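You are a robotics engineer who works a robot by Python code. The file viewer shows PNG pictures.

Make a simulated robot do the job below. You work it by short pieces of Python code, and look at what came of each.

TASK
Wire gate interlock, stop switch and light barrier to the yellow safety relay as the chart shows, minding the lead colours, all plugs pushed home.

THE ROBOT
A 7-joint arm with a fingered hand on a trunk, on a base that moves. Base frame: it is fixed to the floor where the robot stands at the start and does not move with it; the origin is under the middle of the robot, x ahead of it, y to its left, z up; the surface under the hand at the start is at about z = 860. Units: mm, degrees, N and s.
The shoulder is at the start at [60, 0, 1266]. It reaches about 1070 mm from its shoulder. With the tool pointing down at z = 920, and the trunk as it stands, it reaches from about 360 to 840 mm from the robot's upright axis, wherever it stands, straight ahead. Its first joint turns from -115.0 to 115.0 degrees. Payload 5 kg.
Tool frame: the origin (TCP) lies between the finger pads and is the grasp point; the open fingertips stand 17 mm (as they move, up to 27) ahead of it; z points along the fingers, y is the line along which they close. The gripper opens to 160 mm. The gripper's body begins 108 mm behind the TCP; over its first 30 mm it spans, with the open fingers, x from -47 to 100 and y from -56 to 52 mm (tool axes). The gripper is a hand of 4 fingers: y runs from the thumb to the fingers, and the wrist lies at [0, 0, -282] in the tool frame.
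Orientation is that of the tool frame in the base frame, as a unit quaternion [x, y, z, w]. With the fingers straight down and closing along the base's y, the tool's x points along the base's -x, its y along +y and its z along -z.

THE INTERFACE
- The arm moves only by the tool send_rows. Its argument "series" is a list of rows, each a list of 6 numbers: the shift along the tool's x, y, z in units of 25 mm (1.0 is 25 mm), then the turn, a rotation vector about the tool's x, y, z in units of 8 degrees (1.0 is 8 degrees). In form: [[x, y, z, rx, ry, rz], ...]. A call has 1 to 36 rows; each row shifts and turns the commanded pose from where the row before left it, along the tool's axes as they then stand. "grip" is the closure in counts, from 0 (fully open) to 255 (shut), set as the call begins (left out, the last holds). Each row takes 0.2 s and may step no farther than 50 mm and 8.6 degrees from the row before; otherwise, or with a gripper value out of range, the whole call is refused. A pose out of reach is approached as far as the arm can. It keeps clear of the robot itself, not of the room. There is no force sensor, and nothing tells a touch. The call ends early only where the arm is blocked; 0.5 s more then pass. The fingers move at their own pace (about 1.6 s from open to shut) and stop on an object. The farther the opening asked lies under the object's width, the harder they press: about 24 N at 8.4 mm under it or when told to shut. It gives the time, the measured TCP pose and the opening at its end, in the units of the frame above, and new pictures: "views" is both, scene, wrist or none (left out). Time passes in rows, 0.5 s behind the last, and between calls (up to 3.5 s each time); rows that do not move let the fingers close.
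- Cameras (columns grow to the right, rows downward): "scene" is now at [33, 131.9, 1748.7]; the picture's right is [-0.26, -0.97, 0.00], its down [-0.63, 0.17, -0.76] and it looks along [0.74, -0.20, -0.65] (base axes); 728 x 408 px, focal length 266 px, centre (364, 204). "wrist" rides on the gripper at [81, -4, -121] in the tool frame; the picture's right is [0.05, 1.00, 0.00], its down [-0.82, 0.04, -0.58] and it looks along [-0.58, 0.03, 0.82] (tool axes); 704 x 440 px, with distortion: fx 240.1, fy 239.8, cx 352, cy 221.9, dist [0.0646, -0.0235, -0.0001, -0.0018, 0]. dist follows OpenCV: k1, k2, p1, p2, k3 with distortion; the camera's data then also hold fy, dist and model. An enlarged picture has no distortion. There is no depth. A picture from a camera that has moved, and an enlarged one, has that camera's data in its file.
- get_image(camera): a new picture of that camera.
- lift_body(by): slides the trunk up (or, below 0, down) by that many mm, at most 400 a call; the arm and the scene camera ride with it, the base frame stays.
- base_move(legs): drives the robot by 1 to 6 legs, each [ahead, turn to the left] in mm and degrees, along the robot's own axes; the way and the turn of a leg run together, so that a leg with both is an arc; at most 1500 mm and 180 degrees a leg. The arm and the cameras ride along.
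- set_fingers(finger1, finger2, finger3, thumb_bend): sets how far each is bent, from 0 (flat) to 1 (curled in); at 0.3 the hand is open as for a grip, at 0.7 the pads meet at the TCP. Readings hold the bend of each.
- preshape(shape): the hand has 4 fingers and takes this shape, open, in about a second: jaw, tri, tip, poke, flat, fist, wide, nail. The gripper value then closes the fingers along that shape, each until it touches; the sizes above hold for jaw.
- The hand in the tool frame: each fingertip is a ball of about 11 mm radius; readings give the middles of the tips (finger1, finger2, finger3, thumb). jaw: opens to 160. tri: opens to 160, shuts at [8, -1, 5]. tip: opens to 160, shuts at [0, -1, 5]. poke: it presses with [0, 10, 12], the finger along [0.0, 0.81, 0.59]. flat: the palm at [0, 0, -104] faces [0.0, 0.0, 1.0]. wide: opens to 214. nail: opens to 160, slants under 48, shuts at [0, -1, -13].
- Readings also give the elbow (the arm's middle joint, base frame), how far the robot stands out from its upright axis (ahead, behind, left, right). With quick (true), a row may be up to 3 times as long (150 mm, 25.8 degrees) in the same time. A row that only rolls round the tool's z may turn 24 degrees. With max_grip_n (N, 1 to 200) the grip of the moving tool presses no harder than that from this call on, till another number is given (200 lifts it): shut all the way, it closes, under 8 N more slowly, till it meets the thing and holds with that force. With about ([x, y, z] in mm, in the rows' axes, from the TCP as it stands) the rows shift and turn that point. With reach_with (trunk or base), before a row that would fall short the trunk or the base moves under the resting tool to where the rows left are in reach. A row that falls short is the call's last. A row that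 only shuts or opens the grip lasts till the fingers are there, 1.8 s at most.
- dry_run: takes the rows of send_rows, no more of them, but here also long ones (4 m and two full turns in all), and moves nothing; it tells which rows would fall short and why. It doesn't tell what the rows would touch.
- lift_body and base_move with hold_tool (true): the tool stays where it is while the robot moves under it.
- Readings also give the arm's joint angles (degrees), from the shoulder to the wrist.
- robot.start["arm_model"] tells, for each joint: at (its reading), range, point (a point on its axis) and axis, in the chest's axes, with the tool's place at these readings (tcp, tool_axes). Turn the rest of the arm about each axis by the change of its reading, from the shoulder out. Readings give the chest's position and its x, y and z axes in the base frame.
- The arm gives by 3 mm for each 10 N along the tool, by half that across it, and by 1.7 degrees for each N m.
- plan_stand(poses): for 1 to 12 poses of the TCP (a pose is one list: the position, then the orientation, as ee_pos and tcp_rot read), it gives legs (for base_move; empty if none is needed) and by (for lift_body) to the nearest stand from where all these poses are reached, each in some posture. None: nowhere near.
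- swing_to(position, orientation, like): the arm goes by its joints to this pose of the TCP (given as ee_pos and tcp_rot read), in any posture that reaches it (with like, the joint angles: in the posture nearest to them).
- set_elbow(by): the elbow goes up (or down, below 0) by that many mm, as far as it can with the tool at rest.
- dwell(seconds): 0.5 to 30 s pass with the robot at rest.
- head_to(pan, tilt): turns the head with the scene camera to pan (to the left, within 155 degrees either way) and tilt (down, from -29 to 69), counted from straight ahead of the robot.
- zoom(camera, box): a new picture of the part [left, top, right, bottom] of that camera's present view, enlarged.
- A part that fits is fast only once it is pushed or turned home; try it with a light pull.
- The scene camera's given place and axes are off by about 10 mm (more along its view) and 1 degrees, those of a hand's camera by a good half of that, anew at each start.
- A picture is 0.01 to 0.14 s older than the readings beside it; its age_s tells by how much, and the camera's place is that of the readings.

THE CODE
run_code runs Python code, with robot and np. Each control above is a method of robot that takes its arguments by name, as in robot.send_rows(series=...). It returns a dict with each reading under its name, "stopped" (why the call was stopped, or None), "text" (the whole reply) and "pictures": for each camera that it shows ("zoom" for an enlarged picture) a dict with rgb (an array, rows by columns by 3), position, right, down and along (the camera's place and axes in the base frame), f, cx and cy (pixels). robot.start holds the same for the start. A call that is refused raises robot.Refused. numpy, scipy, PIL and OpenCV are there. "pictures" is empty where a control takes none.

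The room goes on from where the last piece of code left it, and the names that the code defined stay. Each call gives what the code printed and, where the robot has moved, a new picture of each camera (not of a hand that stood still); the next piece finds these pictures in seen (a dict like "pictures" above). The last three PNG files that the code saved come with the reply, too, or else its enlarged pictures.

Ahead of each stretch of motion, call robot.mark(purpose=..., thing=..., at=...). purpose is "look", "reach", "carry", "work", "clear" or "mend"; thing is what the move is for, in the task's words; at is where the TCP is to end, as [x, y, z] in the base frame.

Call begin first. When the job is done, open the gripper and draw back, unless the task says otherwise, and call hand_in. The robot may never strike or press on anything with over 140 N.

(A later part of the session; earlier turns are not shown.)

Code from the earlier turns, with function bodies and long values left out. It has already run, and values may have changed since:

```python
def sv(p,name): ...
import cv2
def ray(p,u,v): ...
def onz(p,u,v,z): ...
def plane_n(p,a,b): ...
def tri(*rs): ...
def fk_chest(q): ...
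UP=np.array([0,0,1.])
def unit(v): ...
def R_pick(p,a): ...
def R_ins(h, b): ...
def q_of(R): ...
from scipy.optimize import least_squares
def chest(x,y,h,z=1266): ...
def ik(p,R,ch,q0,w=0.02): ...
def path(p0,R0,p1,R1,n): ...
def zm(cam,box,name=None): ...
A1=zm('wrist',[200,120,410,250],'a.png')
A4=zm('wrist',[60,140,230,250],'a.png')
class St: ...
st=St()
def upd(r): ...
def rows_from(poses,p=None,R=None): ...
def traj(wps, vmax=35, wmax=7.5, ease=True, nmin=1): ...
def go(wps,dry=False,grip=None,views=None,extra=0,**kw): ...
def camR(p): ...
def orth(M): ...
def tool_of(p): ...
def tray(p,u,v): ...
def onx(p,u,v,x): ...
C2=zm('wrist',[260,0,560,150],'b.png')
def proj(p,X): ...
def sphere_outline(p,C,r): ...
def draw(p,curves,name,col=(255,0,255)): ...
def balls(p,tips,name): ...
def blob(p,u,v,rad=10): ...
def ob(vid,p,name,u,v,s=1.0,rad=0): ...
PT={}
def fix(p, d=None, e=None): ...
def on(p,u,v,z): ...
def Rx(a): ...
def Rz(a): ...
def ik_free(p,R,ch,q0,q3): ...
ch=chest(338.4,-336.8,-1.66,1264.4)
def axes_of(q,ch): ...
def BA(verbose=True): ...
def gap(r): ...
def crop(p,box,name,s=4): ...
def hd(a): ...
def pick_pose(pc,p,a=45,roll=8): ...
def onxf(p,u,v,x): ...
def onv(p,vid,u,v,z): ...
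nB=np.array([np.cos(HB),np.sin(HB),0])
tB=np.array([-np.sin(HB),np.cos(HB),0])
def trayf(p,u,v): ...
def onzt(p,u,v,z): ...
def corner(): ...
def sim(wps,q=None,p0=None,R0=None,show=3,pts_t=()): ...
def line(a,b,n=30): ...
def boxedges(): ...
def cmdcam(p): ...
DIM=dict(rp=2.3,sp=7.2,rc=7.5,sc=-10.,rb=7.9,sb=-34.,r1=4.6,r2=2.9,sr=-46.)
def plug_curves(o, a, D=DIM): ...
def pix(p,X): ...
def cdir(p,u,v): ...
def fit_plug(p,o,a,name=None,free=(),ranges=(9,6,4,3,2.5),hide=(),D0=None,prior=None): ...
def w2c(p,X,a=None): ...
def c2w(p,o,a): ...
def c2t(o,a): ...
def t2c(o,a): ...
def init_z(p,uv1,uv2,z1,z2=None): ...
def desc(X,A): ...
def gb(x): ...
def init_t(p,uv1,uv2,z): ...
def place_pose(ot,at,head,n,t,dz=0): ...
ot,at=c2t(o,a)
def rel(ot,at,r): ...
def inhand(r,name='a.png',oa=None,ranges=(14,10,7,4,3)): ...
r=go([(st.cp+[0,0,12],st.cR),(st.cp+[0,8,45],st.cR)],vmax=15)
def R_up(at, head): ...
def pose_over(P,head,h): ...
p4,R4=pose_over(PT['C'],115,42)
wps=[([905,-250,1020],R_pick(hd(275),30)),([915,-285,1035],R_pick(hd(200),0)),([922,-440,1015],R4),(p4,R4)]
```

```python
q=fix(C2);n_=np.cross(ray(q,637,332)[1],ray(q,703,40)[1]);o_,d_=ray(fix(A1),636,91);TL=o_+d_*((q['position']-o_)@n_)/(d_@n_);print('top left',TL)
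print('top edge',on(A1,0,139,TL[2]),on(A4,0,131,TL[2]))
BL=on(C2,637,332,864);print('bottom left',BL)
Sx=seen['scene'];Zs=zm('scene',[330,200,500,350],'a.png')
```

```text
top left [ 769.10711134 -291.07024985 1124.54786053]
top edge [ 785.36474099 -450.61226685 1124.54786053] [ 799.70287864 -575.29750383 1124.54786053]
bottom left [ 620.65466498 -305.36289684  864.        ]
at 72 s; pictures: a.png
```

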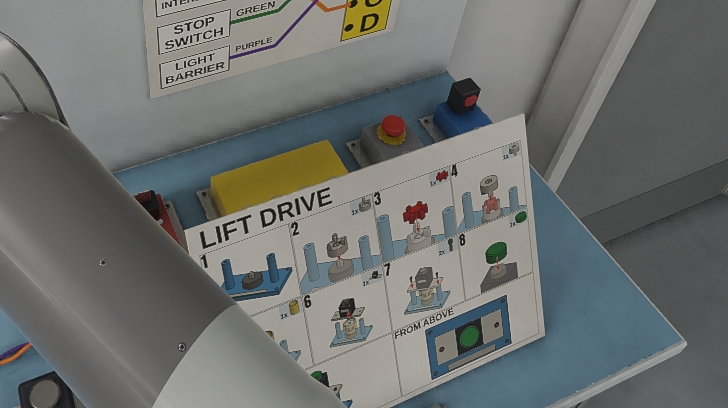

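```python
Bf=np.c_[nB,tB,UP];G0=np.r_[PT['G'][:2],0]
def tb(X): return (np.atleast_2d(X)-G0)@Bf
def boxd(P,lo,hi):
    d=np.maximum(np.array(lo)-P,P-np.array(hi));return np.linalg.norm(np.maximum(d,0),axis=1)+np.minimum(d.max(1),0)
tl=tb(TL)[0];bl=tb(BL)[0];print(tl,bl,tb([810,-366,864]),tb([1041.5,-66.6,860]),[(k,tb(PT[k])[0].round(1)) for k in 'ABCDSL'])
su=unit([tl[0]-bl[0],0,tl[2]-bl[2]]);sn=np.array([su[2],0,-su[0]]);BLEN=np.linalg.norm((tl-bl)[[0,2]])
def gus(P,t0):
    a=np.array([-97.,864]);b=np.array([tl[0]-15,1095.]);e=unit(b-a);nn=np.array([e[1],-e[0]])
    d=np.maximum.reduce([(P[:,[0,2]]-a)@nn,P[:,2]-1095,-(P-bl)@sn]);return np.hypot(np.maximum(d,0),P[:,1]-t0)
mc=tb([723,-124,0])[0]
OBST=dict(board=lambda P:boxd(np.c_[(P-bl)@su,P[:,1],(P-bl)@sn],[0,tl[1]-425,-1],[BLEN,tl[1],5]),
 gusset=lambda P:np.minimum(gus(P,-78),gus(P,-345)),panel=lambda P:163-P[:,0],table=lambda P:P[:,2]-860,
 motor=lambda P:np.minimum(boxd(P,[mc[0]-27,mc[1]-27,860],[mc[0]+27,mc[1]+27,960]),boxd(P,[mc[0]-28,mc[1]-71,860],[mc[0]+28,mc[1]+71,897])),
 gate=lambda P:boxd(P,[-35,-31,860],[73,31,904]),gatehead=lambda P:np.minimum(boxd(P,[37,-20,900],[68,20,927]),boxd(P,[50,-11,900],[54,11,948])),
 relay=lambda P:boxd(P,[-35,-290,860],[73,-102,904]),stop=lambda P:boxd(P,[-35,-420,860],[73,-346,904]),estop=lambda P:boxd(P,[30,-409,900],[68,-371,940]),
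 lb=lambda P:boxd(P,[-35,-552,860],[73,-480,904]),lbhead=lambda P:boxd(P,[37,-541,900],[68,-500,950]))
def chain(*ps,n=4): 
    return [np.r_[np.array(a[:3])*(1-s)+np.array(b[:3])*s,a[3]*(1-s)+b[3]*s] for a,b in zip(ps[:-1],ps[1:]) for s in np.linspace(0,1,n)]
def hand(mode='tip',spare='flat'):
    S=[[0,y,-135,40] for y in (-17,12)]+[[x,25,-128,28] for x in (-22,22)]+chain([0,0,-160,40],[0,0,-225,42])+[[85,-4,-122,22]]+chain([40,-4,-135,9],[80,-4,-125,9])
    for x in (-30,30):
        S+=chain([x,45,-105,14],[x,84,-66,14],[x,109,-35,12],[x,124,-14,12]) if spare!='bent' else []
        S+=chain([x,45,-105,14],[x,73,-57,14],[x,88,-20,12],[x,94,5,12]) if spare!='flat' else []
    if mode=='tip': S+=chain([0,45,-105,14],[0,55,-50,14],[0,36,-14,12],[0,22,6,11])+chain([0,-42,-108,15],[0,-62,-50,15],[0,-39,-16,12],[0,-25,4,12])
    if mode=='nail': S+=chain([0,45,-105,14],[0,70,-50,14],[0,45,-20,12],[0,23,-12,11])+chain([0,-42,-108,15],[0,-72,-50,15],[0,-50,-20,12],[0,-26,-14,12])
    if mode=='open': S+=chain([0,45,-105,14],[0,73,-57,14],[0,86,-20,12],[0,91,6,12])+chain([0,-42,-108,15],[0,-71,-56,15],[0,-86,-21,12],[0,-93,4,13])
    return np.array(S,float)
def check(wps,mode='tip',spare='flat',q=None,p0=None,R0=None,lim=30,**kw):
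    sp,sR=st.cp,st.cR
    if p0 is not None: st.cp,st.cR=np.array(p0,float),R0
    poses=traj(wps,**kw);st.cp,st.cR=sp,sR
    q=st.q if q is None else q;H=hand(mode,spare);best={};emax=0;qs=[]
    for i,(p,R) in enumerate(poses):
        q,e,pts=ik(p,R,ch,q);emax=max(emax,e);qs.append(q)
        arm=np.array(chain(np.r_[pts[5],58],np.r_[pts[4],48],np.r_[pts[3],68],np.r_[pts[1],62],n=7))
        P=tb(np.vstack([p+H[:,:3]@R.T,arm[:,:3]]));rad=np.r_[H[:,3],arm[:,3]]
        for k,f in OBST.items():
            d=f(P)-rad;j=d.argmin()
            if k not in best or d[j]<best[k][0]: best[k]=(round(float(d[j])),i,H[j,:3].round().tolist() if j<len(H) else 'arm')
    print(len(poses),'rows; ik err',round(emax,1),'q end',q.round(),'min|q6|',np.abs(np.array(qs)[:,5]).min().round(),{k:v for k,v in best.items() if v[0]<lim})
    return q
for head in (115,105,96):
    p4,R4=pose_over(PT['C'],head,42)
    wps=[([908,-250,1020],R_pick(hd(275),30)),([922,-285,1035],R_pick(hd(200),0)),([930,-370,1030],R_pick(hd(135),-8)),([925,-450,1005],R4),(p4,R4),(p4-[0,0,42],R4)]
    check(wps,spare='bent',lim=45)
```

```text
[-1.30150304e+02  4.92290130e-01  1.12454786e+03] [-279.28827968    1.01457195  864.        ] [[-96.90161133 -78.12844658 864.        ]] [[163.19008619 196.798669   860.        ]] [('A', array([ 1.000e-01, -1.339e+02,  9.033e+02])), ('B', array([ 1.000e-01, -1.779e+02,  9.033e+02])), ('C', array([ 1.000e-01, -2.219e+02,  9.033e+02])), ('D', array([ 2.000e-01, -2.659e+02,  9.033e+02])), ('S', array([ 2.000e-01, -3.904e+02,  9.031e+02])), ('L', array([ 2.000e-01, -5.208e+02,  9.030e+02]))]
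33 rows; ik err 0.0 q end [-17.  42. -27. 121. -36.   2.   6.] min|q6| 2.0 {'board': (27, 32, 'arm'), 'gusset': (40, 32, 'arm'), 'panel': (37, 26, [-30.0, 94.0, 5.0]), 'gatehead': (33, 0, [0.0, -25.0, 4.0]), 'relay': (10, 32, [30.0, 94.0, 5.0])}
34 rows; ik err 0.0 q end [-17.  43. -24. 118. -39.  11.  15.] min|q6| 11.0 {'board': (41, 33, 'arm'), 'panel': (35, 26, [-30.0, 94.0, 5.0]), 'gatehead': (33, 0, [0.0, -25.0, 4.0]), 'relay': (11, 33, [0.0, -25.0, 4.0])}
35 rows; ik err 0.0 q end [-16.  44. -22. 115. -38.  18.  19.] min|q6| 18.0 {'panel': (35, 27, [-30.0, 94.0, 5.0]), 'gatehead': (33, 0, [0.0, -25.0, 4.0]), 'relay': (11, 34, [0.0, -25.0, 4.0])}
at 72 s; pictures: none, as the robot has not moved
```

```python
p4,R4=pose_over(PT['C'],100,42)
wps=[([908,-250,1020],R_pick(hd(275),30)),([922,-285,1035],R_pick(hd(200),0)),([930,-370,1030],R_pick(hd(135),-8)),([925,-450,1005],R4),(p4,R4)]
r=go(wps,wmax=8.0);print(gap(r))
inhand(r,'a.png')
R1=zm('wrist',[280,110,410,230],'b.png')
R2=zm('scene',[250,190,450,370],'c.png')
```

```text
t 78.5 pos [ 922.3 -492.8  978.1] err [ 1. -0.  3.] rot err [ 0.05 -0.23 -0.12] q [-14.   36.5 -20.4 117.4 -41.4  21.2  13.8] 
 bend [0.28, 0.69, 0.28, 0.67] tips [[30.0, 93.1, 5.0], [-0.5, 13.8, 5.8], [-29.6, 93.3, 5.5], [0.1, -18.5, 4.4]] w 10.4 elbow [656.7, -293.6, 1556.1]
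32.3
face [ 6.13 -4.74 29.97] pin [ 9.08 -5.44 36.05] pinch s -25.2 off [ 4.6 -0.2 -2.3] tilt 25.9 yaw -6.0 rms 0.38
at 79 s; pictures: scene, wrist, a.png, b.png, c.png
```

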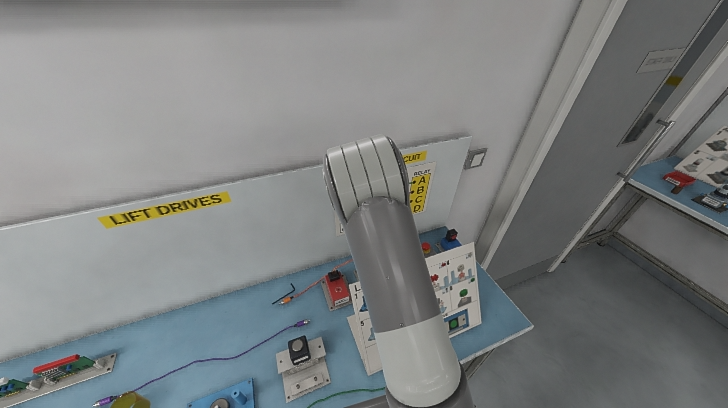

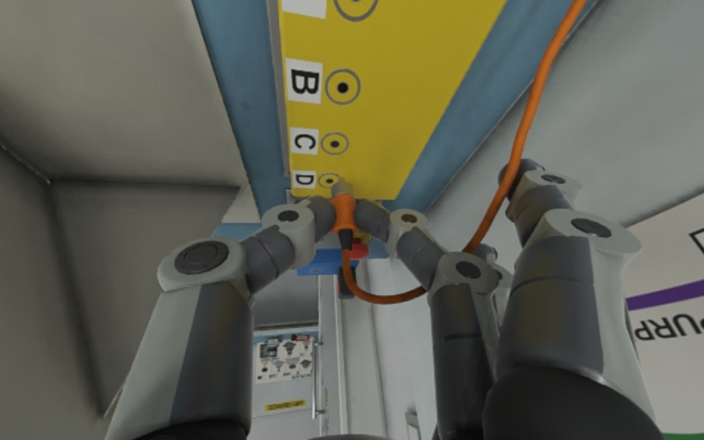

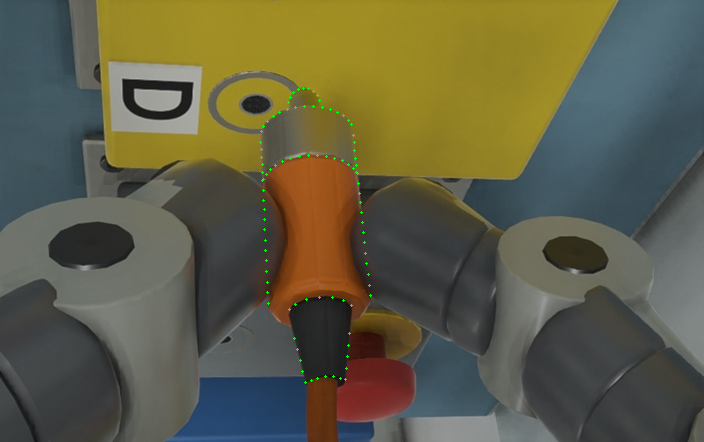

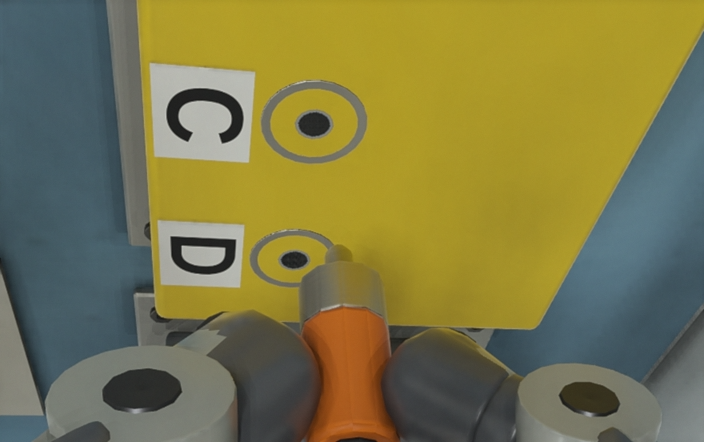

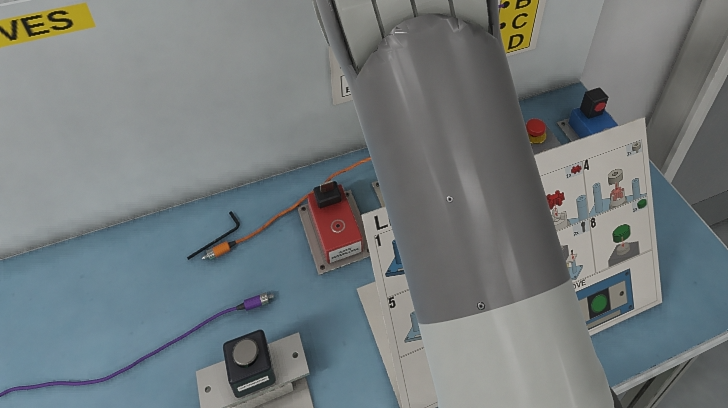

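```python
RING=dict(h=3.2,i=9.6,o=11.6)
def fit_ring(p,Xw,free=False,ranges=(10,6,3,2),hide=(),name=None,zs=None):
    # Xw: guess in the base frame (as this picture's camera is placed); returns the middle
    q=fix(p);img=cv2.GaussianBlur(p['rgb'].astype(np.float32),(0,0),0.8);th=np.linspace(0,2*np.pi,48,endpoint=False);C=np.c_[np.cos(th),np.sin(th),0*th]
    def cur(x):
        rr=x[3:6] if free else [RING[k] for k in 'hio'];return [proj(q,x[:3]+r_*C) for r_ in rr]
    x=np.r_[Xw,[RING[k] for k in 'hio']] if free else np.array(Xw,float);z0=Xw[2]
    for rg in ranges:
        P=cur(x);N=[]
        for c in P:
            t=np.roll(c,-1,0)-np.roll(c,1,0);t/=np.linalg.norm(t,axis=1)[:,None];N.append(np.c_[-t[:,1],t[:,0]])
        P=np.vstack(P);N=np.vstack(N);ts=np.arange(-rg-1,rg+1.01,0.5);G=P[:,None]+ts[None,:,None]*N[:,None]
        prof=cv2.remap(img,G[...,0].astype(np.float32),G[...,1].astype(np.float32),cv2.INTER_LINEAR,borderMode=cv2.BORDER_REPLICATE)
        g=np.linalg.norm(prof[:,4:]-prof[:,:-4],axis=2);tt=ts[2:-2];k=(g*np.exp(-(tt/rg)**2)).argmax(1);ii=np.arange(len(k))
        km=np.clip(k,1,len(tt)-2);den=g[ii,km-1]-2*g[ii,km]+g[ii,km+1];sub=np.clip(np.where(den<-1e-6,0.5*(g[ii,km-1]-g[ii,km+1])/np.minimum(den,-1e-6),0),-1,1)
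        E=P+(tt[km]+0.5*sub)[:,None]*N;w=np.clip((g[ii,k]-4)/15,0,1)*(k>0)*(k<len(tt)-1)
        for (u,v,rr) in hide: w=w*(np.hypot(P[:,0]-u,P[:,1]-v)>rr)
        s=least_squares(lambda x:np.r_[((np.vstack(cur(x))-E)*N).sum(1)*w,(x[2]-z0)*(zs or 0)],x,loss='cauchy',f_scale=max(rg/4,.7));x=s.x
    if name: draw(p,[c[::2] for c in cur(x)],name,(255,0,255))
    return x
def look_socket(X,half=40,rad=None):
    # enlarged picture round a socket, with the dark hole found
    Wp=robot.get_image(camera='wrist')['pictures']['wrist'];u,v=proj(fix(Wp),X)[0]
    u=np.clip(u,half*1.6,704-half*1.6);v=np.clip(v,half,440-half)
    p=zm('wrist',[u-half*1.6,v-half,u+half*1.6,v+half]);u,v=proj(fix(p),X)[0]
    g=cv2.GaussianBlur(p['rgb'].astype(np.float32).max(2),(0,0),4);m=np.full(g.shape,1e3);cv2.circle(m,(int(u),int(v)),45,0,-1);v2,u2=np.unravel_index((g+m).argmin(),g.shape)
    u2,v2,n=blob(p,u2,v2,rad or int(4.6*p['f']/np.linalg.norm(X-p['position']))+4);return p,u2,v2
sk={k:look_socket(PT[k]) for k in 'BCD'}
def cam_shift(sk):
    s=least_squares(lambda d:np.concatenate([proj(fix(p),PT[k]+d)[0]-[u,v] for k,(p,u,v) in sk.items()]),np.zeros(3));print('res',s.fun.round(1));return s.x
dsh=cam_shift(sk);print('shift',dsh.round(2))
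for k in 'BC':
    print(k,(fit_ring(sk[k][0],PT[k]+dsh,free=True,zs=100,name={'B':'a.png','C':'b.png'}[k],ranges=(6,4,3,2))-np.r_[PT[k]+dsh,0,0,0]).round(2))
```

```text
res [-1.8 -0.3  0.9  0.2  1.6  0.1]
shift [-1.62 -2.02  0.69]
B [ 0.02 -0.06 -0.    3.24  9.13 11.13]
C [-0.13  0.02 -0.    3.25  9.13 11.16]
at 79 s; pictures: a.png, b.png
```

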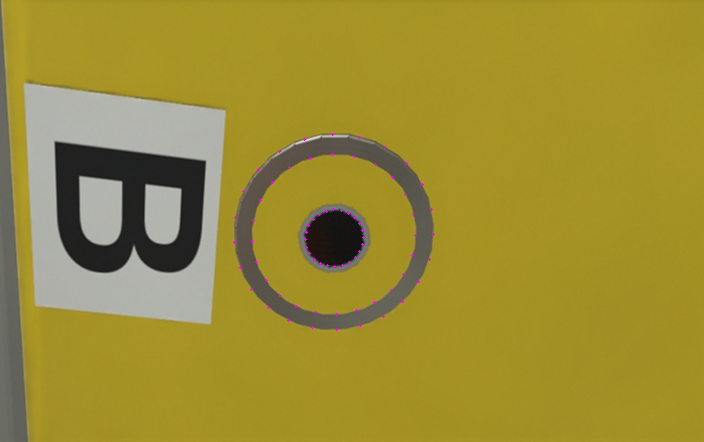

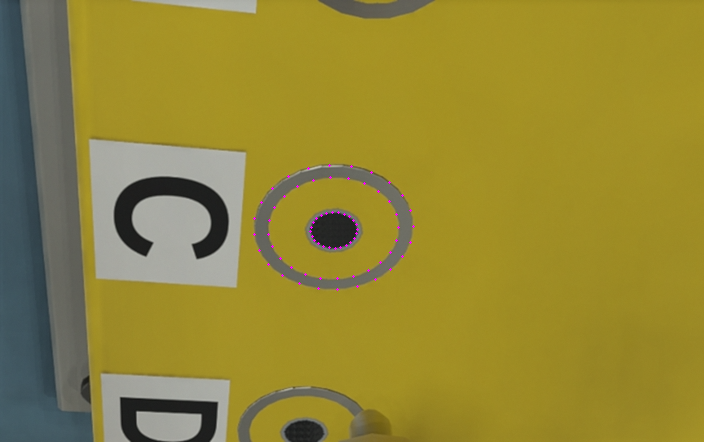

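```python
RING.update(h=3.25,i=9.13,o=11.15)
def aim(Xs,p,head,h):
    # Xs: socket as seen in picture p; returns the commanded pose that puts the collar's face h above it, upright
    tp,Rt=tool_of(p);face=tp+Rt@st.ot;ax=Rt@st.at;pin=face+DIM['sp']*ax
    print('pin-socket (n,t,z)',((pin-Xs)@Bf).round(2),'lean (n,t) deg',np.degrees((ax@Bf)[:2]).round(1))
    Rw=R_up(st.at,head);dR=Rw@Rt.T;Rn=orth(dR@st.cR);pn=st.cp+(Xs+[0,0,h]-Rw@st.ot)-tp
    return pn,Rn
Xs=PT['C']+dsh
robot.mark(purpose='carry',thing='orange lead plug to relay socket C',at=[921,-493,935])
pn,Rn=aim(Xs,sk['C'][0],100,15)
r=go([(pn,Rn)],vmax=12);print(gap(r))
inhand(r,'a.png')
sk={k:look_socket(PT[k]) for k in 'ABC'};sv(sk['C'][0],'b.png')
dsh=cam_shift(sk);print('shift',dsh.round(2));Xs=PT['C']+dsh
pn,Rn=aim(Xs,sk['C'][0],100,0)
```

```text
pin-socket (n,t,z) [ 2.47  1.48 37.23] lean (n,t) deg [0.2 0.6]
t 80.1 pos [ 919.3 -496.   946.5] err [ 0.2 -1.9  0.5] rot err [ 0.   -0.02 -0.36] q [-16.   41.2 -22.7 117.2 -41.3  16.8  18. ] 
 bend [0.27, 0.69, 0.27, 0.67] tips [[29.9, 94.2, 5.2], [-0.5, 13.8, 5.8], [-29.8, 94.1, 4.5], [0.1, -18.5, 4.4]] w 10.8 elbow [676.3, -284.4, 1525.8]
32.3
face [ 6.25 -4.72 29.78] pin [ 9.21 -5.42 35.87] pinch s -25.1 off [ 4.5 -0.2 -2.2] tilt 25.9 yaw -5.9 rms 0.46
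res [ 0.3  0.  -0.7  0.1  0.3 -0.1]
shift [-1.25 -2.07  0.82]
pin-socket (n,t,z) [-1.27 -1.43  5.4 ] lean (n,t) deg [-0.1  0.2]
at 80 s; pictures: scene, wrist, a.png, b.png
```

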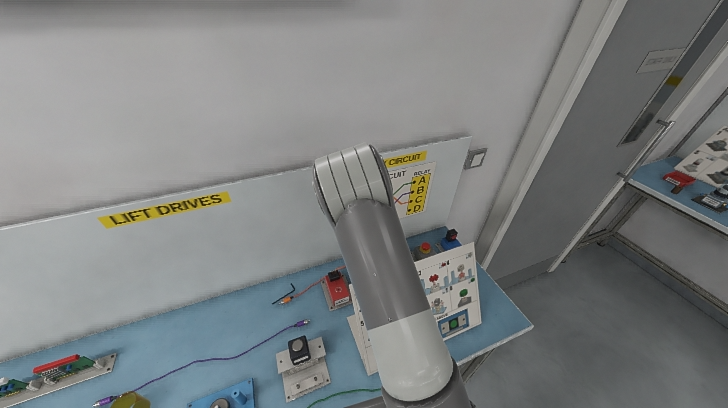

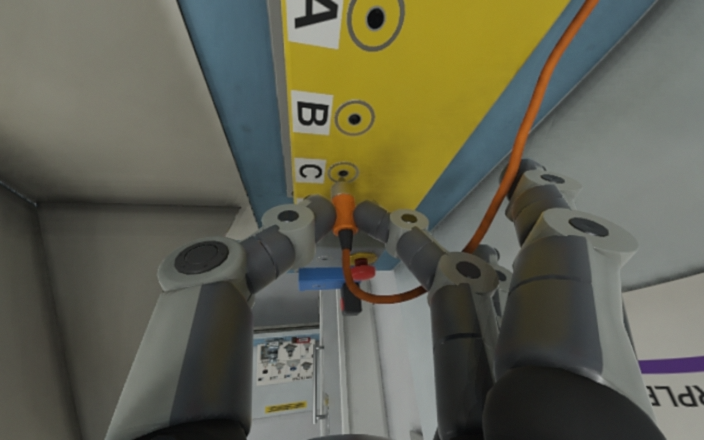

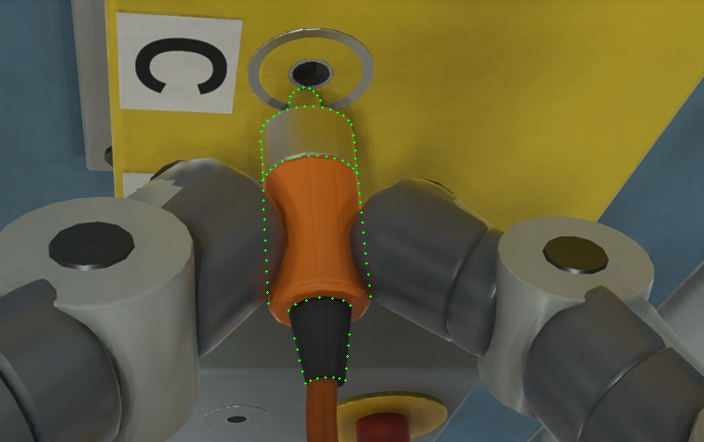

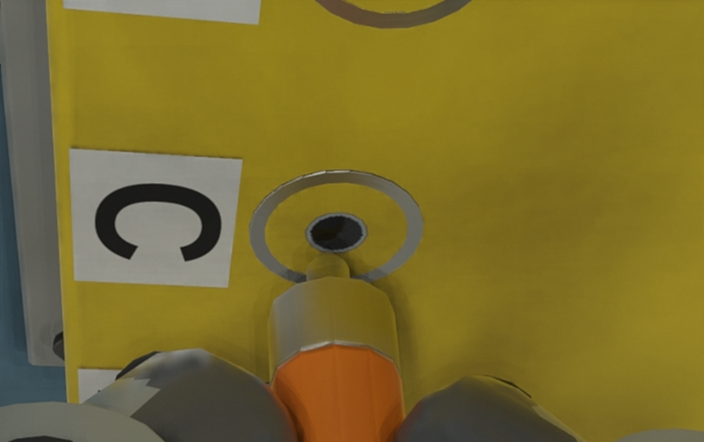

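```python
robot.mark(purpose='work',thing='orange plug into relay socket C',at=[920,-493,933])
r=go([(st.cp+1.25*nB+1.4*tB+[0,0,-0.7],st.cR),(st.cp+1.25*nB+1.4*tB+[0,0,-2.5],st.cR)],vmax=2,ease=False);print(gap(r))
inhand(r,'a.png',ranges=(6,4,3))
sk={k:look_socket(PT[k]) for k in 'AB'}
dsh=cam_shift(sk);print('shift',dsh.round(2));Xs=PT['C']+dsh
pn,Rn=aim(Xs,sk['B'][0],100,0)
T1=zm('wrist',[305,150,385,200],'b.png')
```

```text
t 80.7 pos [ 920.  -493.3  943.7] err [-0.2 -0.8  0.2] rot err [ 0.   -0.02 -0.36] q [-16.3  41.6 -22.8 117.  -41.2  16.7  18.4] 
 bend [0.27, 0.69, 0.27, 0.67] tips [[29.9, 94.2, 5.2], [-0.5, 13.8, 5.8], [-29.8, 94.1, 4.5], [0.1, -18.5, 4.4]] w 10.8 elbow [678.3, -281.5, 1530.4]
32.3
face [ 6.57 -4.74 29.56] pin [ 9.58 -5.44 35.62] pinch s -25.0 off [ 4.3 -0.2 -2.2] tilt 26.4 yaw -5.9 rms 0.54
res [ 0.7  0.2 -1.1 -0.2]
shift [-1.92 -1.33 -0.43]
pin-socket (n,t,z) [-0.21  1.08  3.14] lean (n,t) deg [-0.1  0.7]
at 81 s; pictures: scene, wrist, a.png, b.png
```

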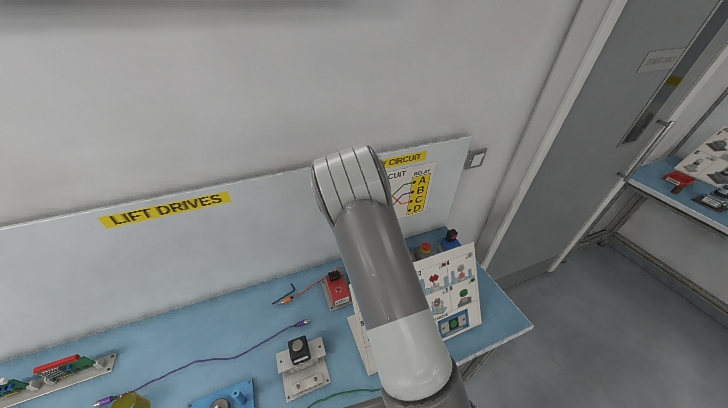

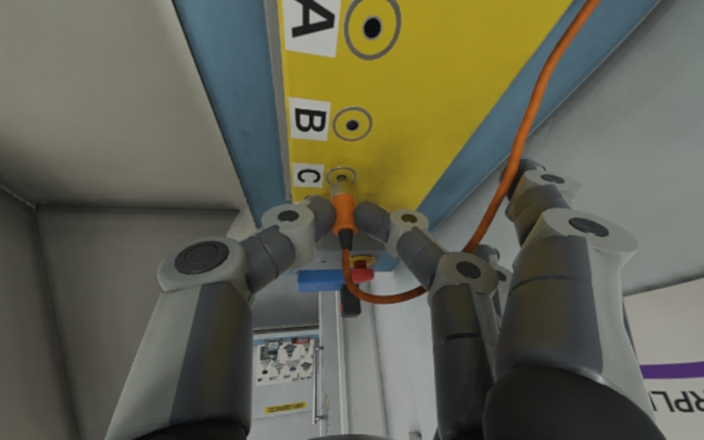

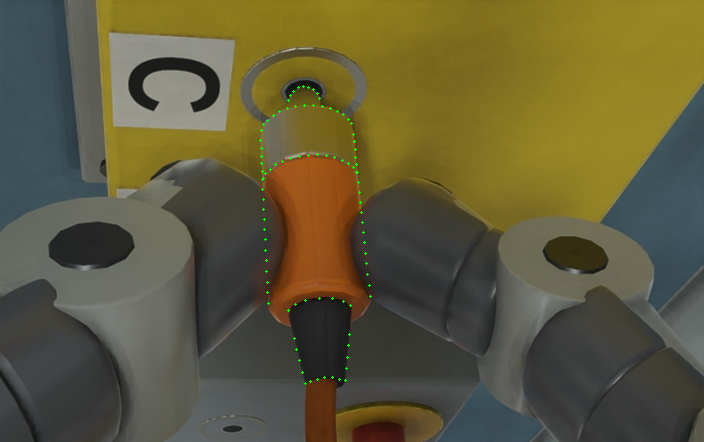

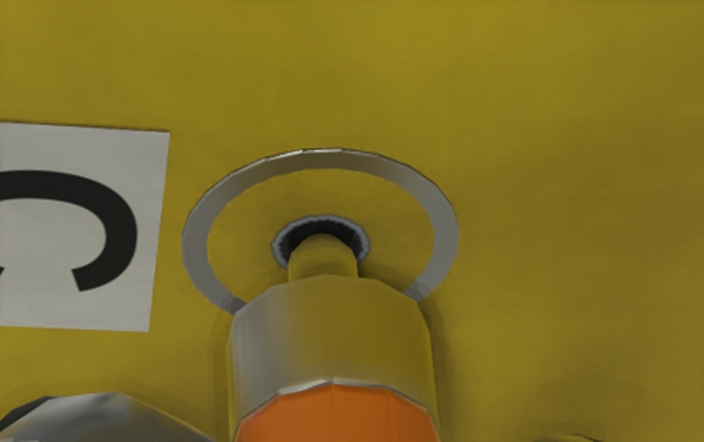

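```python
c0=st.cp-0.6*tB+0.15*nB
r=go([(c0+[0,0,-1],st.cR),(c0+[0,0,-11],st.cR)],vmax=3,ease=False);print(gap(r))
def seat(k,others,name='b.png',head=100):
    inhand(r,'a.png',ranges=(10,7,4,3))
    sk={j:look_socket(PT[j]) for j in others};dsh=cam_shift(sk);Xs=PT[k]+dsh;p=sk[others[0]][0]
    tp,Rt=tool_of(p);face=tp+Rt@st.ot;ax=Rt@st.at
    print('face-socket (n,t,z)',((face-Xs)@Bf).round(2),'lean',np.degrees((ax@Bf)[:2]).round(1))
    zm('wrist',[305,155,385,205],name)
seat('C','AB')
```

```text
t 82.0 pos [ 919.7 -492.5  937.5] err [-0.7  0.6  5. ] rot err [ 0.01 -0.32 -0.2 ] q [-16.8  42.9 -23.3 116.8 -41.   15.6  19.4] 
 bend [0.27, 0.69, 0.27, 0.67] tips [[29.9, 94.2, 5.2], [-0.7, 13.2, 6.4], [-29.8, 94.1, 4.5], [0.3, -17.5, 3.3]] w 11.1 elbow [681.2, -277.6, 1520.2]
30.9
face [ 5.83 -4.65 28.12] pin [ 8.79 -5.47 34.19] pinch s -23.7 off [ 4.3 -0.4 -2.1] tilt 26.0 yaw -6.9 rms 0.59
res [ 0.6  0.1 -0.9 -0.2]
face-socket (n,t,z) [-0.03  1.57  5.09] lean [-0.9 -0. ]
at 82 s; pictures: scene, wrist, a.png, b.png
```

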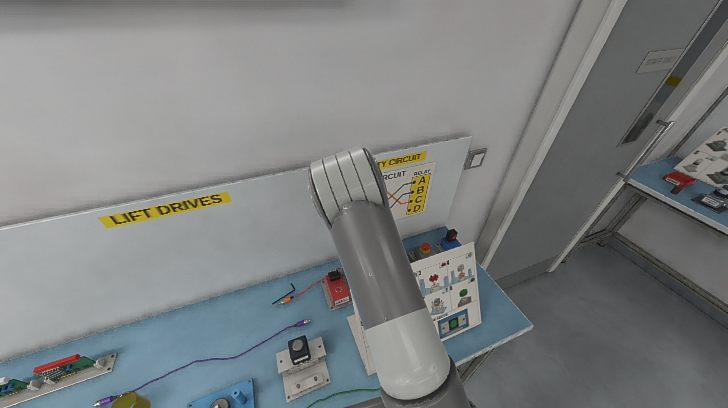

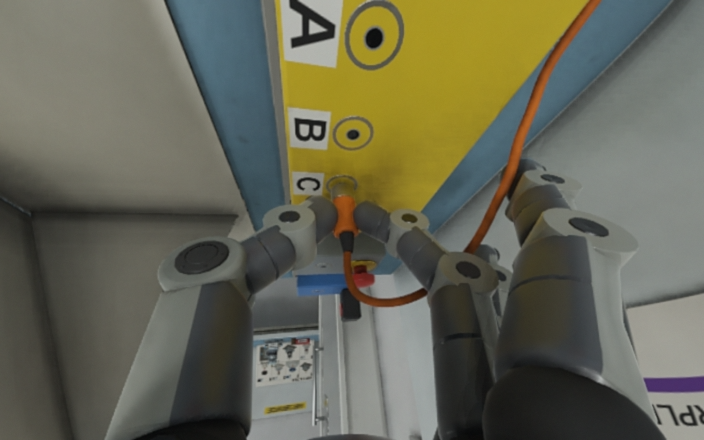

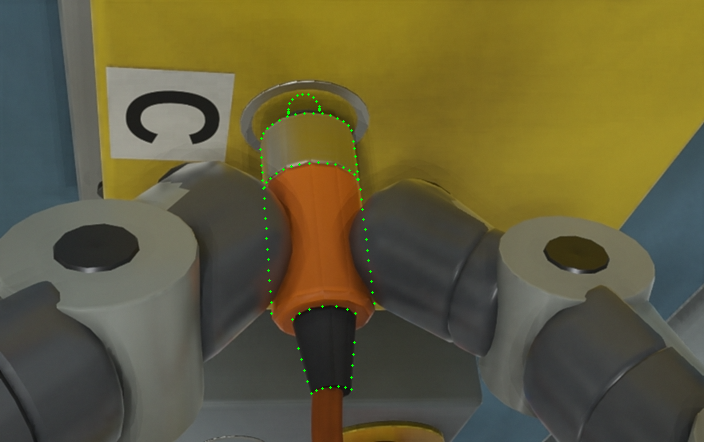

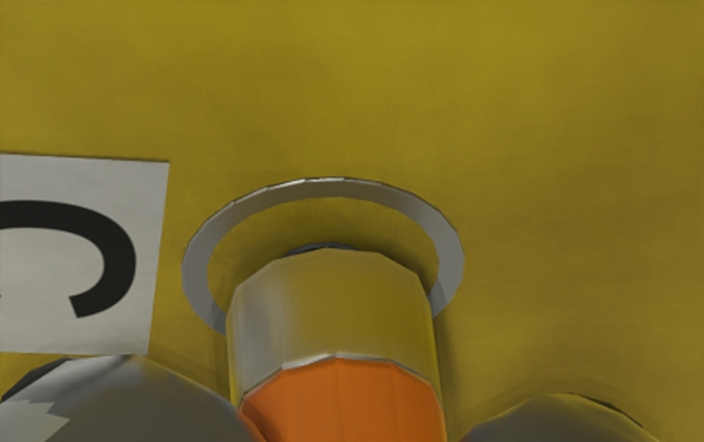

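```python
def push(d,n=3,**kw):
    poses=[(st.cp+np.array(d)*(i+1)/n,st.cR) for i in range(n)]
    r=robot.send_rows(series=rows_from(poses),**kw);upd(r);st.cp=poses[-1][0]
    print('t',r['time_s'],r['stopped'],'pos',st.p,'err',(st.p-st.cp).round(1),'tips',r['fingertips'][1],r['fingertips'][3],gap(r),r['bend']);return r
r=push(-0.8*tB+[0,0,-4.5],3,grip=255,max_grip_n=200)
seat('C','AB')
```

```text
t 82.9 None pos [ 919.4 -493.3  933.2] err [-1.1  0.6  5.2] tips [-0.5, 12.5, 4.9] [0.3, -17.5, 3.3] 30.1 [0.27, 0.69, 0.27, 0.67]
face [ 7.3  -4.54 27.94] pin [10.7  -5.37 33.77] pinch s -24.4 off [ 4.8 -0.9 -2.9] tilt 30.3 yaw -7.0 rms 0.61
res [-0.1 -0.   0.1  0. ]
face-socket (n,t,z) [-0.33  1.93 -0.46] lean [-1.6  4.3]
at 83 s; pictures: scene, wrist, a.png, b.png
```

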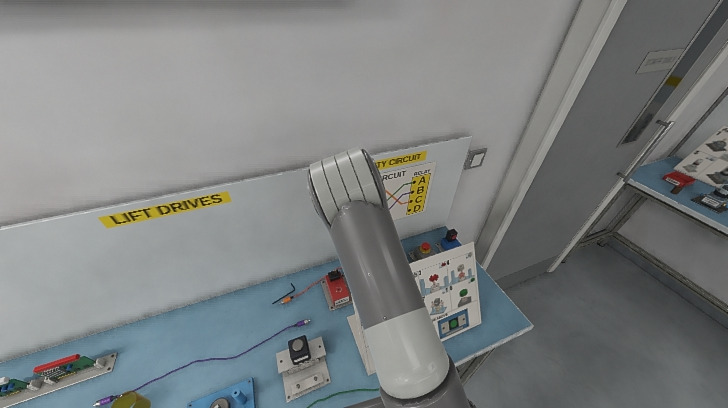

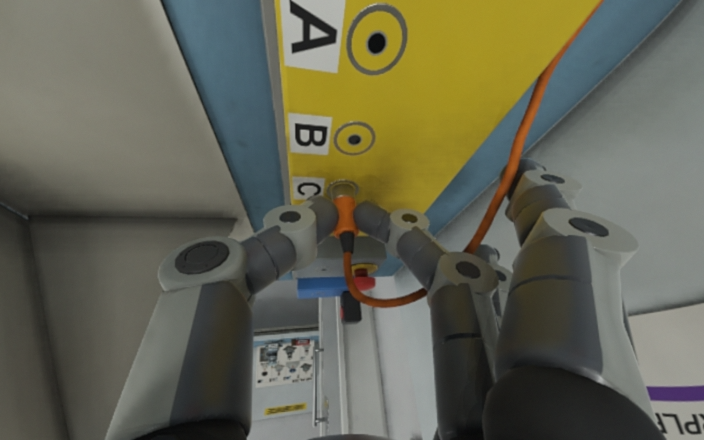

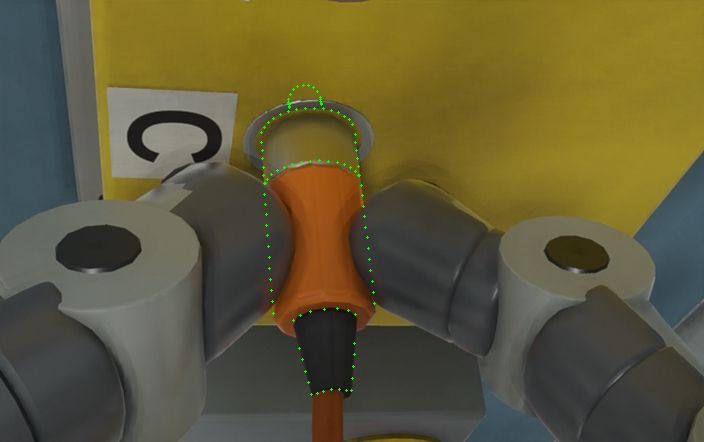

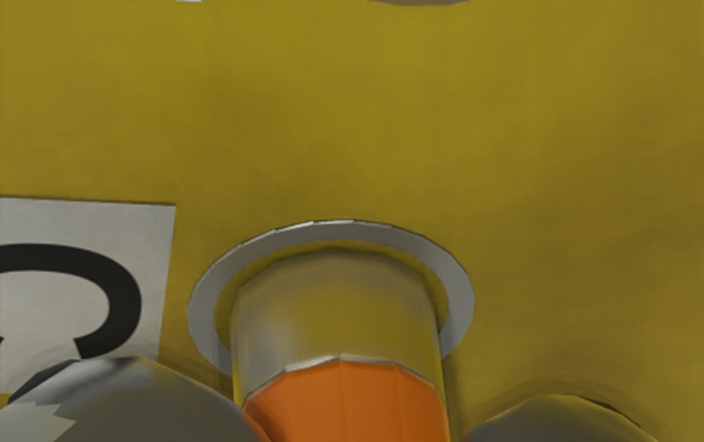

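```python
def joint_height(p,Xs,name=None,h0=0.):
    # height of the collar's face, from the edge between collar and body, for a plug upright on the socket's axis
    q=fix(p);img=cv2.GaussianBlur(p['rgb'].astype(np.float32),(0,0),0.8);v=q['position']-Xs;a0=np.arctan2(v[1],v[0]);th=a0+np.linspace(-.8,.8,25)
    def ring(h,s,r): return proj(q,Xs+np.c_[r*np.cos(th),r*np.sin(th),0*th+h-s])
    hs=np.arange(-3,9,0.05)+h0;sc=[]
    sat=cv2.cvtColor(img/255,cv2.COLOR_RGB2HSV)
    for h in hs:
        a=ring(h+.2,DIM['sc'],DIM['rb']).astype(np.float32);b=ring(h-.2,DIM['sc'],DIM['rb']).astype(np.float32)
        sc.append(np.linalg.norm(cv2.remap(img,a[None,:,0],a[None,:,1],1)-cv2.remap(img,b[None,:,0],b[None,:,1],1),axis=2).mean())
    h=hs[int(np.argmax(sc))]
    if name: draw(p,[ring(h,DIM['sc'],DIM['rb']),ring(h,0,DIM['rc']),ring(h,DIM['sb']-1,DIM['r1']),ring(h,DIM['sr'],DIM['r2'])],name,(0,255,0))
    return round(float(h),2)
def height(k,others,name='a.png'):
    sk={j:look_socket(PT[j]) for j in others};dsh=cam_shift(sk);Xs=PT[k]+dsh
    Q=zm('wrist',[295,160,412,270]);print('height',joint_height(Q,Xs,name),'camera-socket',((fix(Q)['position']-Xs)@Bf).round(2));return Xs
height('C','AB');
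```

```text
res [-0.1 -0.   0.2  0. ]
height -0.05 camera-socket [-24.69 129.95  98.1 ]
at 83 s; pictures: a.png
```

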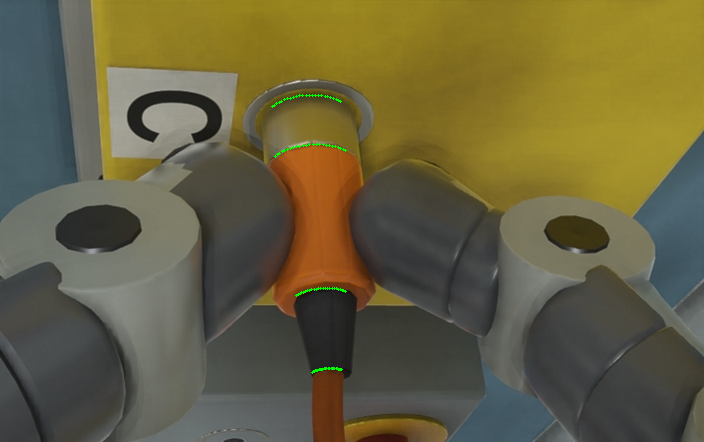

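```python
r=push([0,0,6.3],2)
height('C','AB');
```

```text
t 83.8 None pos [ 919.9 -494.9  934.2] err [-0.6 -1.  -0.1] tips [0.4, 12.6, 6.5] [0.3, -17.5, 3.3] 30.3 [0.27, 0.69, 0.27, 0.67]
res [ 0.9  0.2 -1.3 -0.3]
height 0.4 camera-socket [-25.32 130.62 100.63]
at 84 s; pictures: scene, wrist, a.png
```

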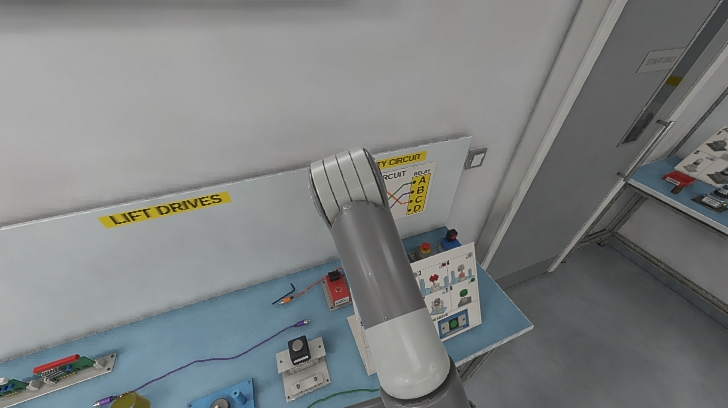

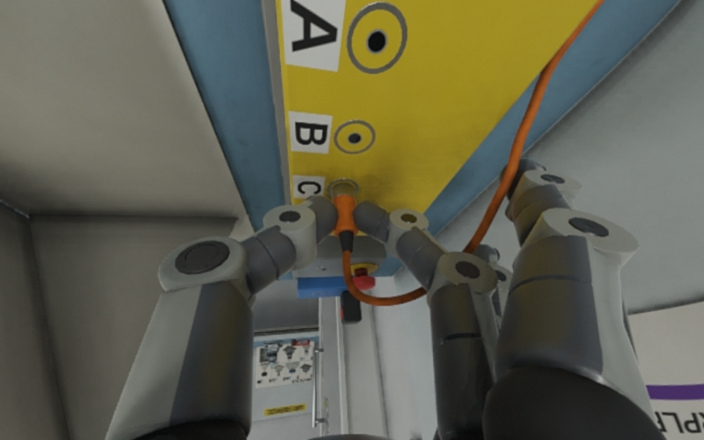

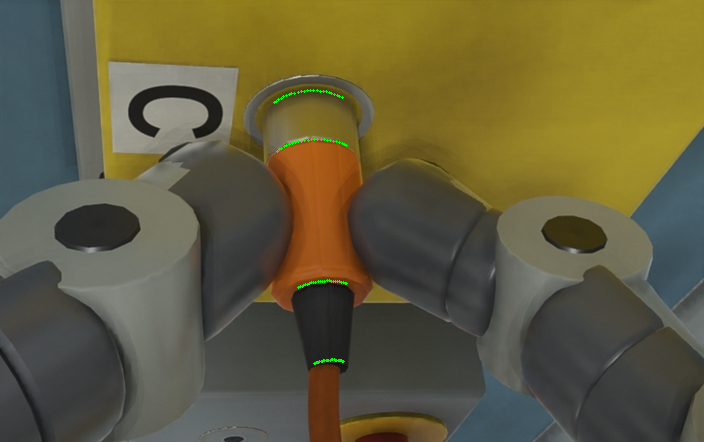

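```python
r=push([0,0,1.6],1)
def arc_fix(p,Xs):
    # slide the socket's middle in its plane till the near half of its ring matches
    q=fix(p);img=cv2.GaussianBlur(p['rgb'].astype(np.float32),(0,0),0.8);v=q['position']-Xs;a0=np.arctan2(v[1],v[0]);th=a0+np.linspace(-1.75,1.75,50);C=np.c_[np.cos(th),np.sin(th),0*th]
    def samp(X,r_):
        a=proj(q,X+r_*C).astype(np.float32);return cv2.remap(img,a[None,:,0],a[None,:,1],1)[0]
    def sc(X): return sum(np.minimum(np.linalg.norm(samp(X,r_+.22)-samp(X,r_-.22),axis=1),45).mean() for r_ in (RING['i'],RING['o']))
    best=np.zeros(3)
    for w,stp in ((2.4,.3),(.4,.08)):
        c=[best+[a,b,0] for a in np.arange(-w,w+.01,stp) for b in np.arange(-w,w+.01,stp)];best=max(c,key=lambda d:sc(Xs+d))
    return Xs+best
def height(k,others=None,name='a.png',Xs=None):
    if Xs is None:
        sk={j:look_socket(PT[j]) for j in others};Xs=PT[k]+cam_shift(sk)
    Q=zm('wrist',[295,160,412,270]);X2=arc_fix(Q,Xs);print('ring shift',(X2-Xs).round(2),'height',joint_height(Q,X2,name),'camera-socket',((fix(Q)['position']-X2)@Bf).round(2));return X2
height('C','AB');
```

```text
t 84.2 None pos [ 919.9 -495.3  934.5] err [-0.6 -1.4 -1.4] tips [0.4, 12.6, 6.5] [0.3, -17.5, 3.3] 30.3 [0.27, 0.69, 0.27, 0.67]
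res [ 0.9  0.2 -1.3 -0.3]
ring shift [-0.14  0.52  0.  ] height 0.6 camera-socket [-24.85 128.66  99.75]
at 84 s; pictures: scene, wrist, a.png
```

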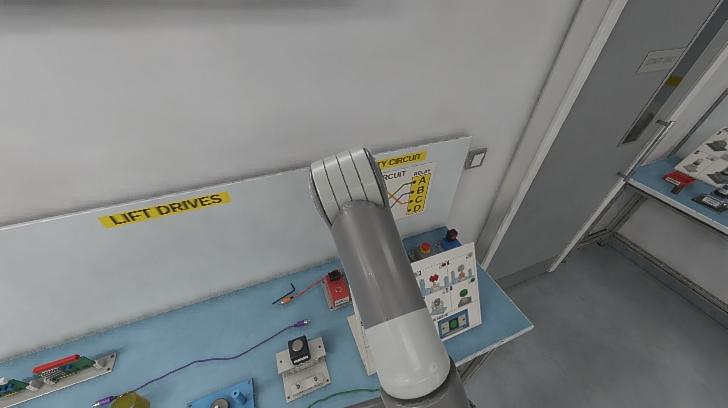

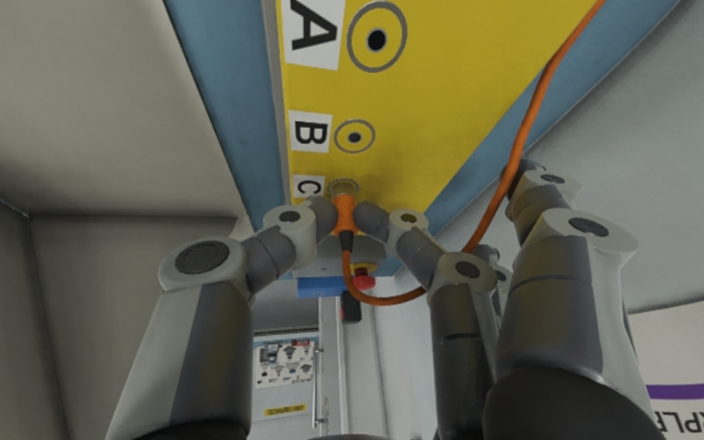

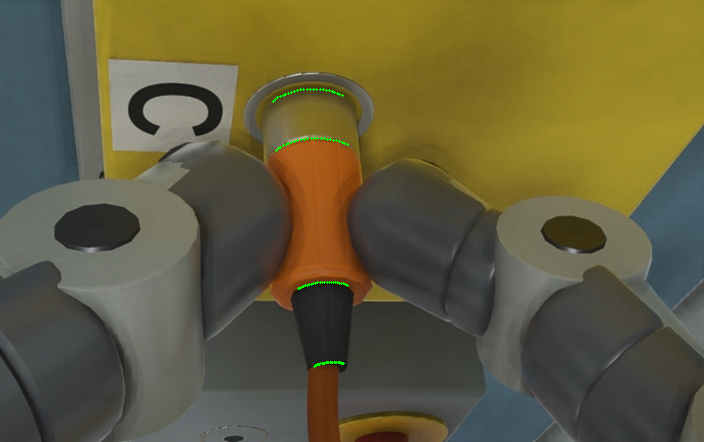

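```python
robot.mark(purpose='clear',thing='orange plug in relay socket C',at=[900,-330,1030])
r=push([0,0,-1.6],1,grip=208)
r=robot.send_rows(series=[[0]*6]);upd(r);print(r['bend'],r['gripper_width'])
height('C','AB');
Rv=R_pick(hd(96),0)
wps=[(st.cp+18*tB+[0,0,14],st.cR),(st.cp+70*tB+[0,0,70],st.cR),([880,-270,1030],Rv),([835,-130,985],Rv)]
check(wps,lim=40);
```

```text
t 84.9 None pos [ 920.  -495.7  936.4] err [-0.5 -1.8  2.1] tips [0.6, 21.7, 6.1] [0.0, -24.1, 3.9] 45.9 [0.1, 0.65, 0.08, 0.64]
[0.03, 0.62, 0.01, 0.62] 30.6
res [-1.  -0.2  1.5  0.3]
ring shift [-0.22  0.3   0.  ] height 1.0 camera-socket [-24.9  128.58 101.33]
14 rows; ik err 0.0 q end [-24.  31.   3. 115. -13.  39.  12.] min|q6| 17.0 {'panel': (28, 2, [-30.0, 124.0, -14.0]), 'relay': (22, 0, [0.0, -25.0, 4.0])}
at 86 s; pictures: scene, wrist, a.png
```

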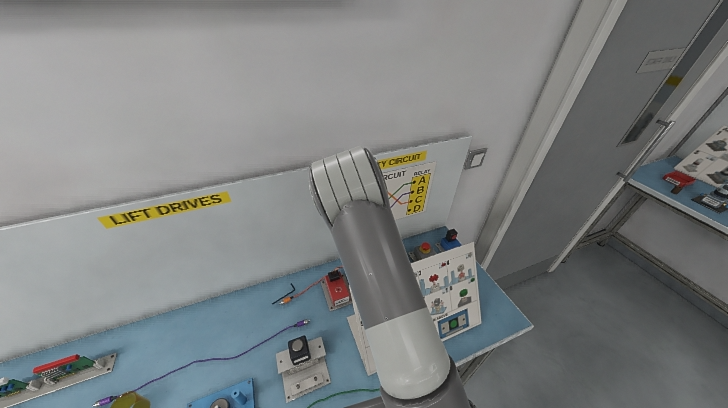

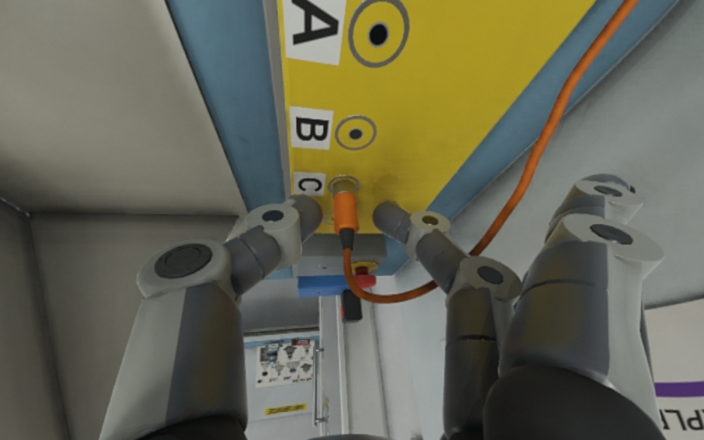

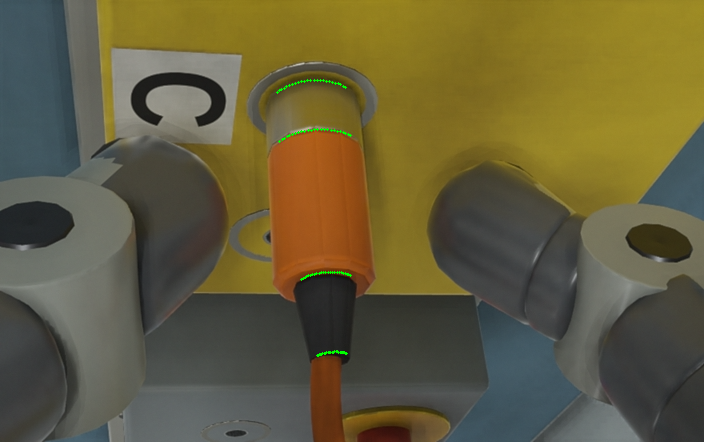

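```python
sk={j:look_socket(PT[j]) for j in 'AB'};Xs=PT['C']+cam_shift(sk)
Q=zm('wrist',[315,168,375,206],'b.png');X2=arc_fix(Q,Xs);print((X2-Xs).round(2),joint_height(Q,X2))
th=np.linspace(0,2*np.pi,90);C=np.c_[np.cos(th),np.sin(th),0*th]
draw(Q,[proj(fix(Q),X2+r_*C) for r_ in (7.85,9.13,11.15)]+[proj(fix(Q),X2+7.85*C+[0,0,9.83])],'a.png',(0,255,0))
Q2=zm('wrist',[295,160,412,270]);X2=arc_fix(Q2,Xs)
o,a=w2c(Q2,X2+[0,0,.5],-UP)
def pr(oo,aa):
    X,A=c2w(Q2,oo,aa);return ((X+4*A)-X2)[:2]*8
o,a,D,rms=fit_plug(Q2,o,a,'c.png',prior=pr,ranges=(5,4,3),hide=[(312,45,32)]);X,A=c2w(Q2,o,a);print(((X-X2)@Bf).round(2),np.degrees(A@Bf).round(1)[:2],rms)
```

```text
res [-1.3 -0.3  1.9  0.4]
[-0.16  0.22  0.  ] 0.9
[-0.04 -0.05 -1.14] [-1.   7.8] 1.183691971311043
at 86 s; pictures: b.png, a.png, c.png
```

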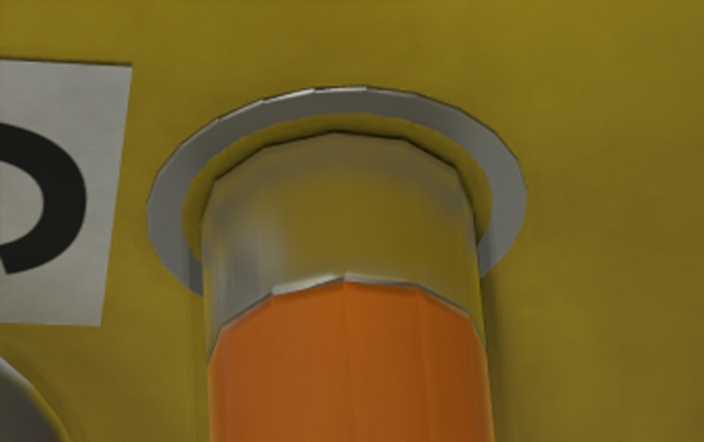

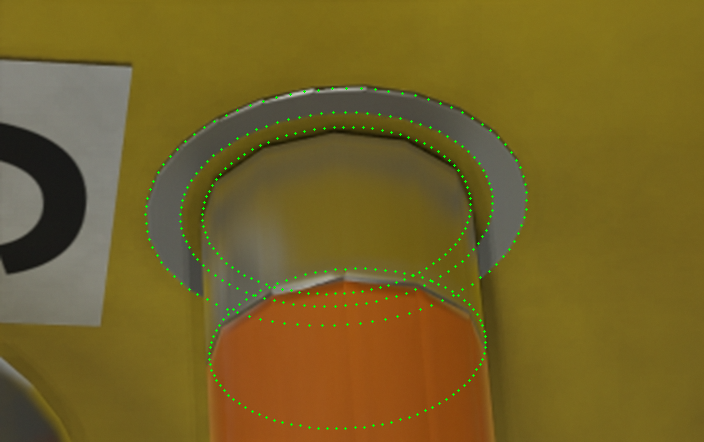

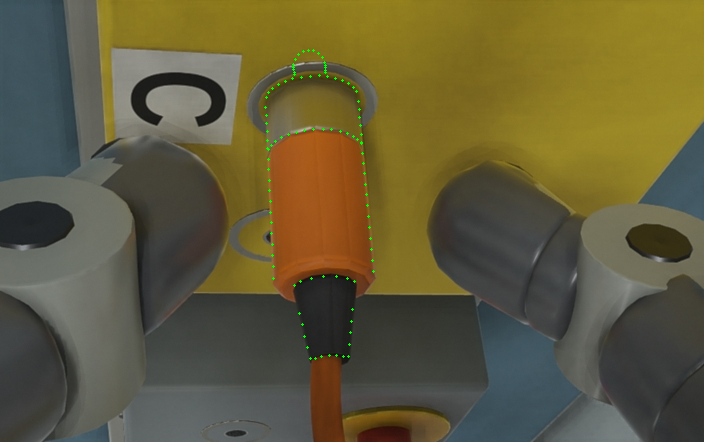

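```python
r=go(wps)
robot.mark(purpose='reach',thing='purple lead plug',at=[820,-131,862])
r=robot.preshape(shape='nail');upd(r)
U1=zm('wrist',[280,110,540,290],'a.png')
U2=zm('scene',[80,240,400,408],'b.png')
```

```text
t 88.8 pos [ 835.1 -129.7  986.1] err [0.1 0.3 1.1] rot err [-0.07 -0.25 -0.25] q [-23.   31.3   5.  115.5 -15.1  38.6  14.4] 
 bend [0.01, 0.62, 0.01, 0.62] tips [[29.9, 125.3, -14.6], [0.5, 26.2, 5.8], [-30.6, 124.7, -14.9], [-1.0, -28.5, 4.1]] w 30.6 elbow [616.8, -250.3, 1578.2]
at 90 s; pictures: scene, wrist, a.png, b.png
```

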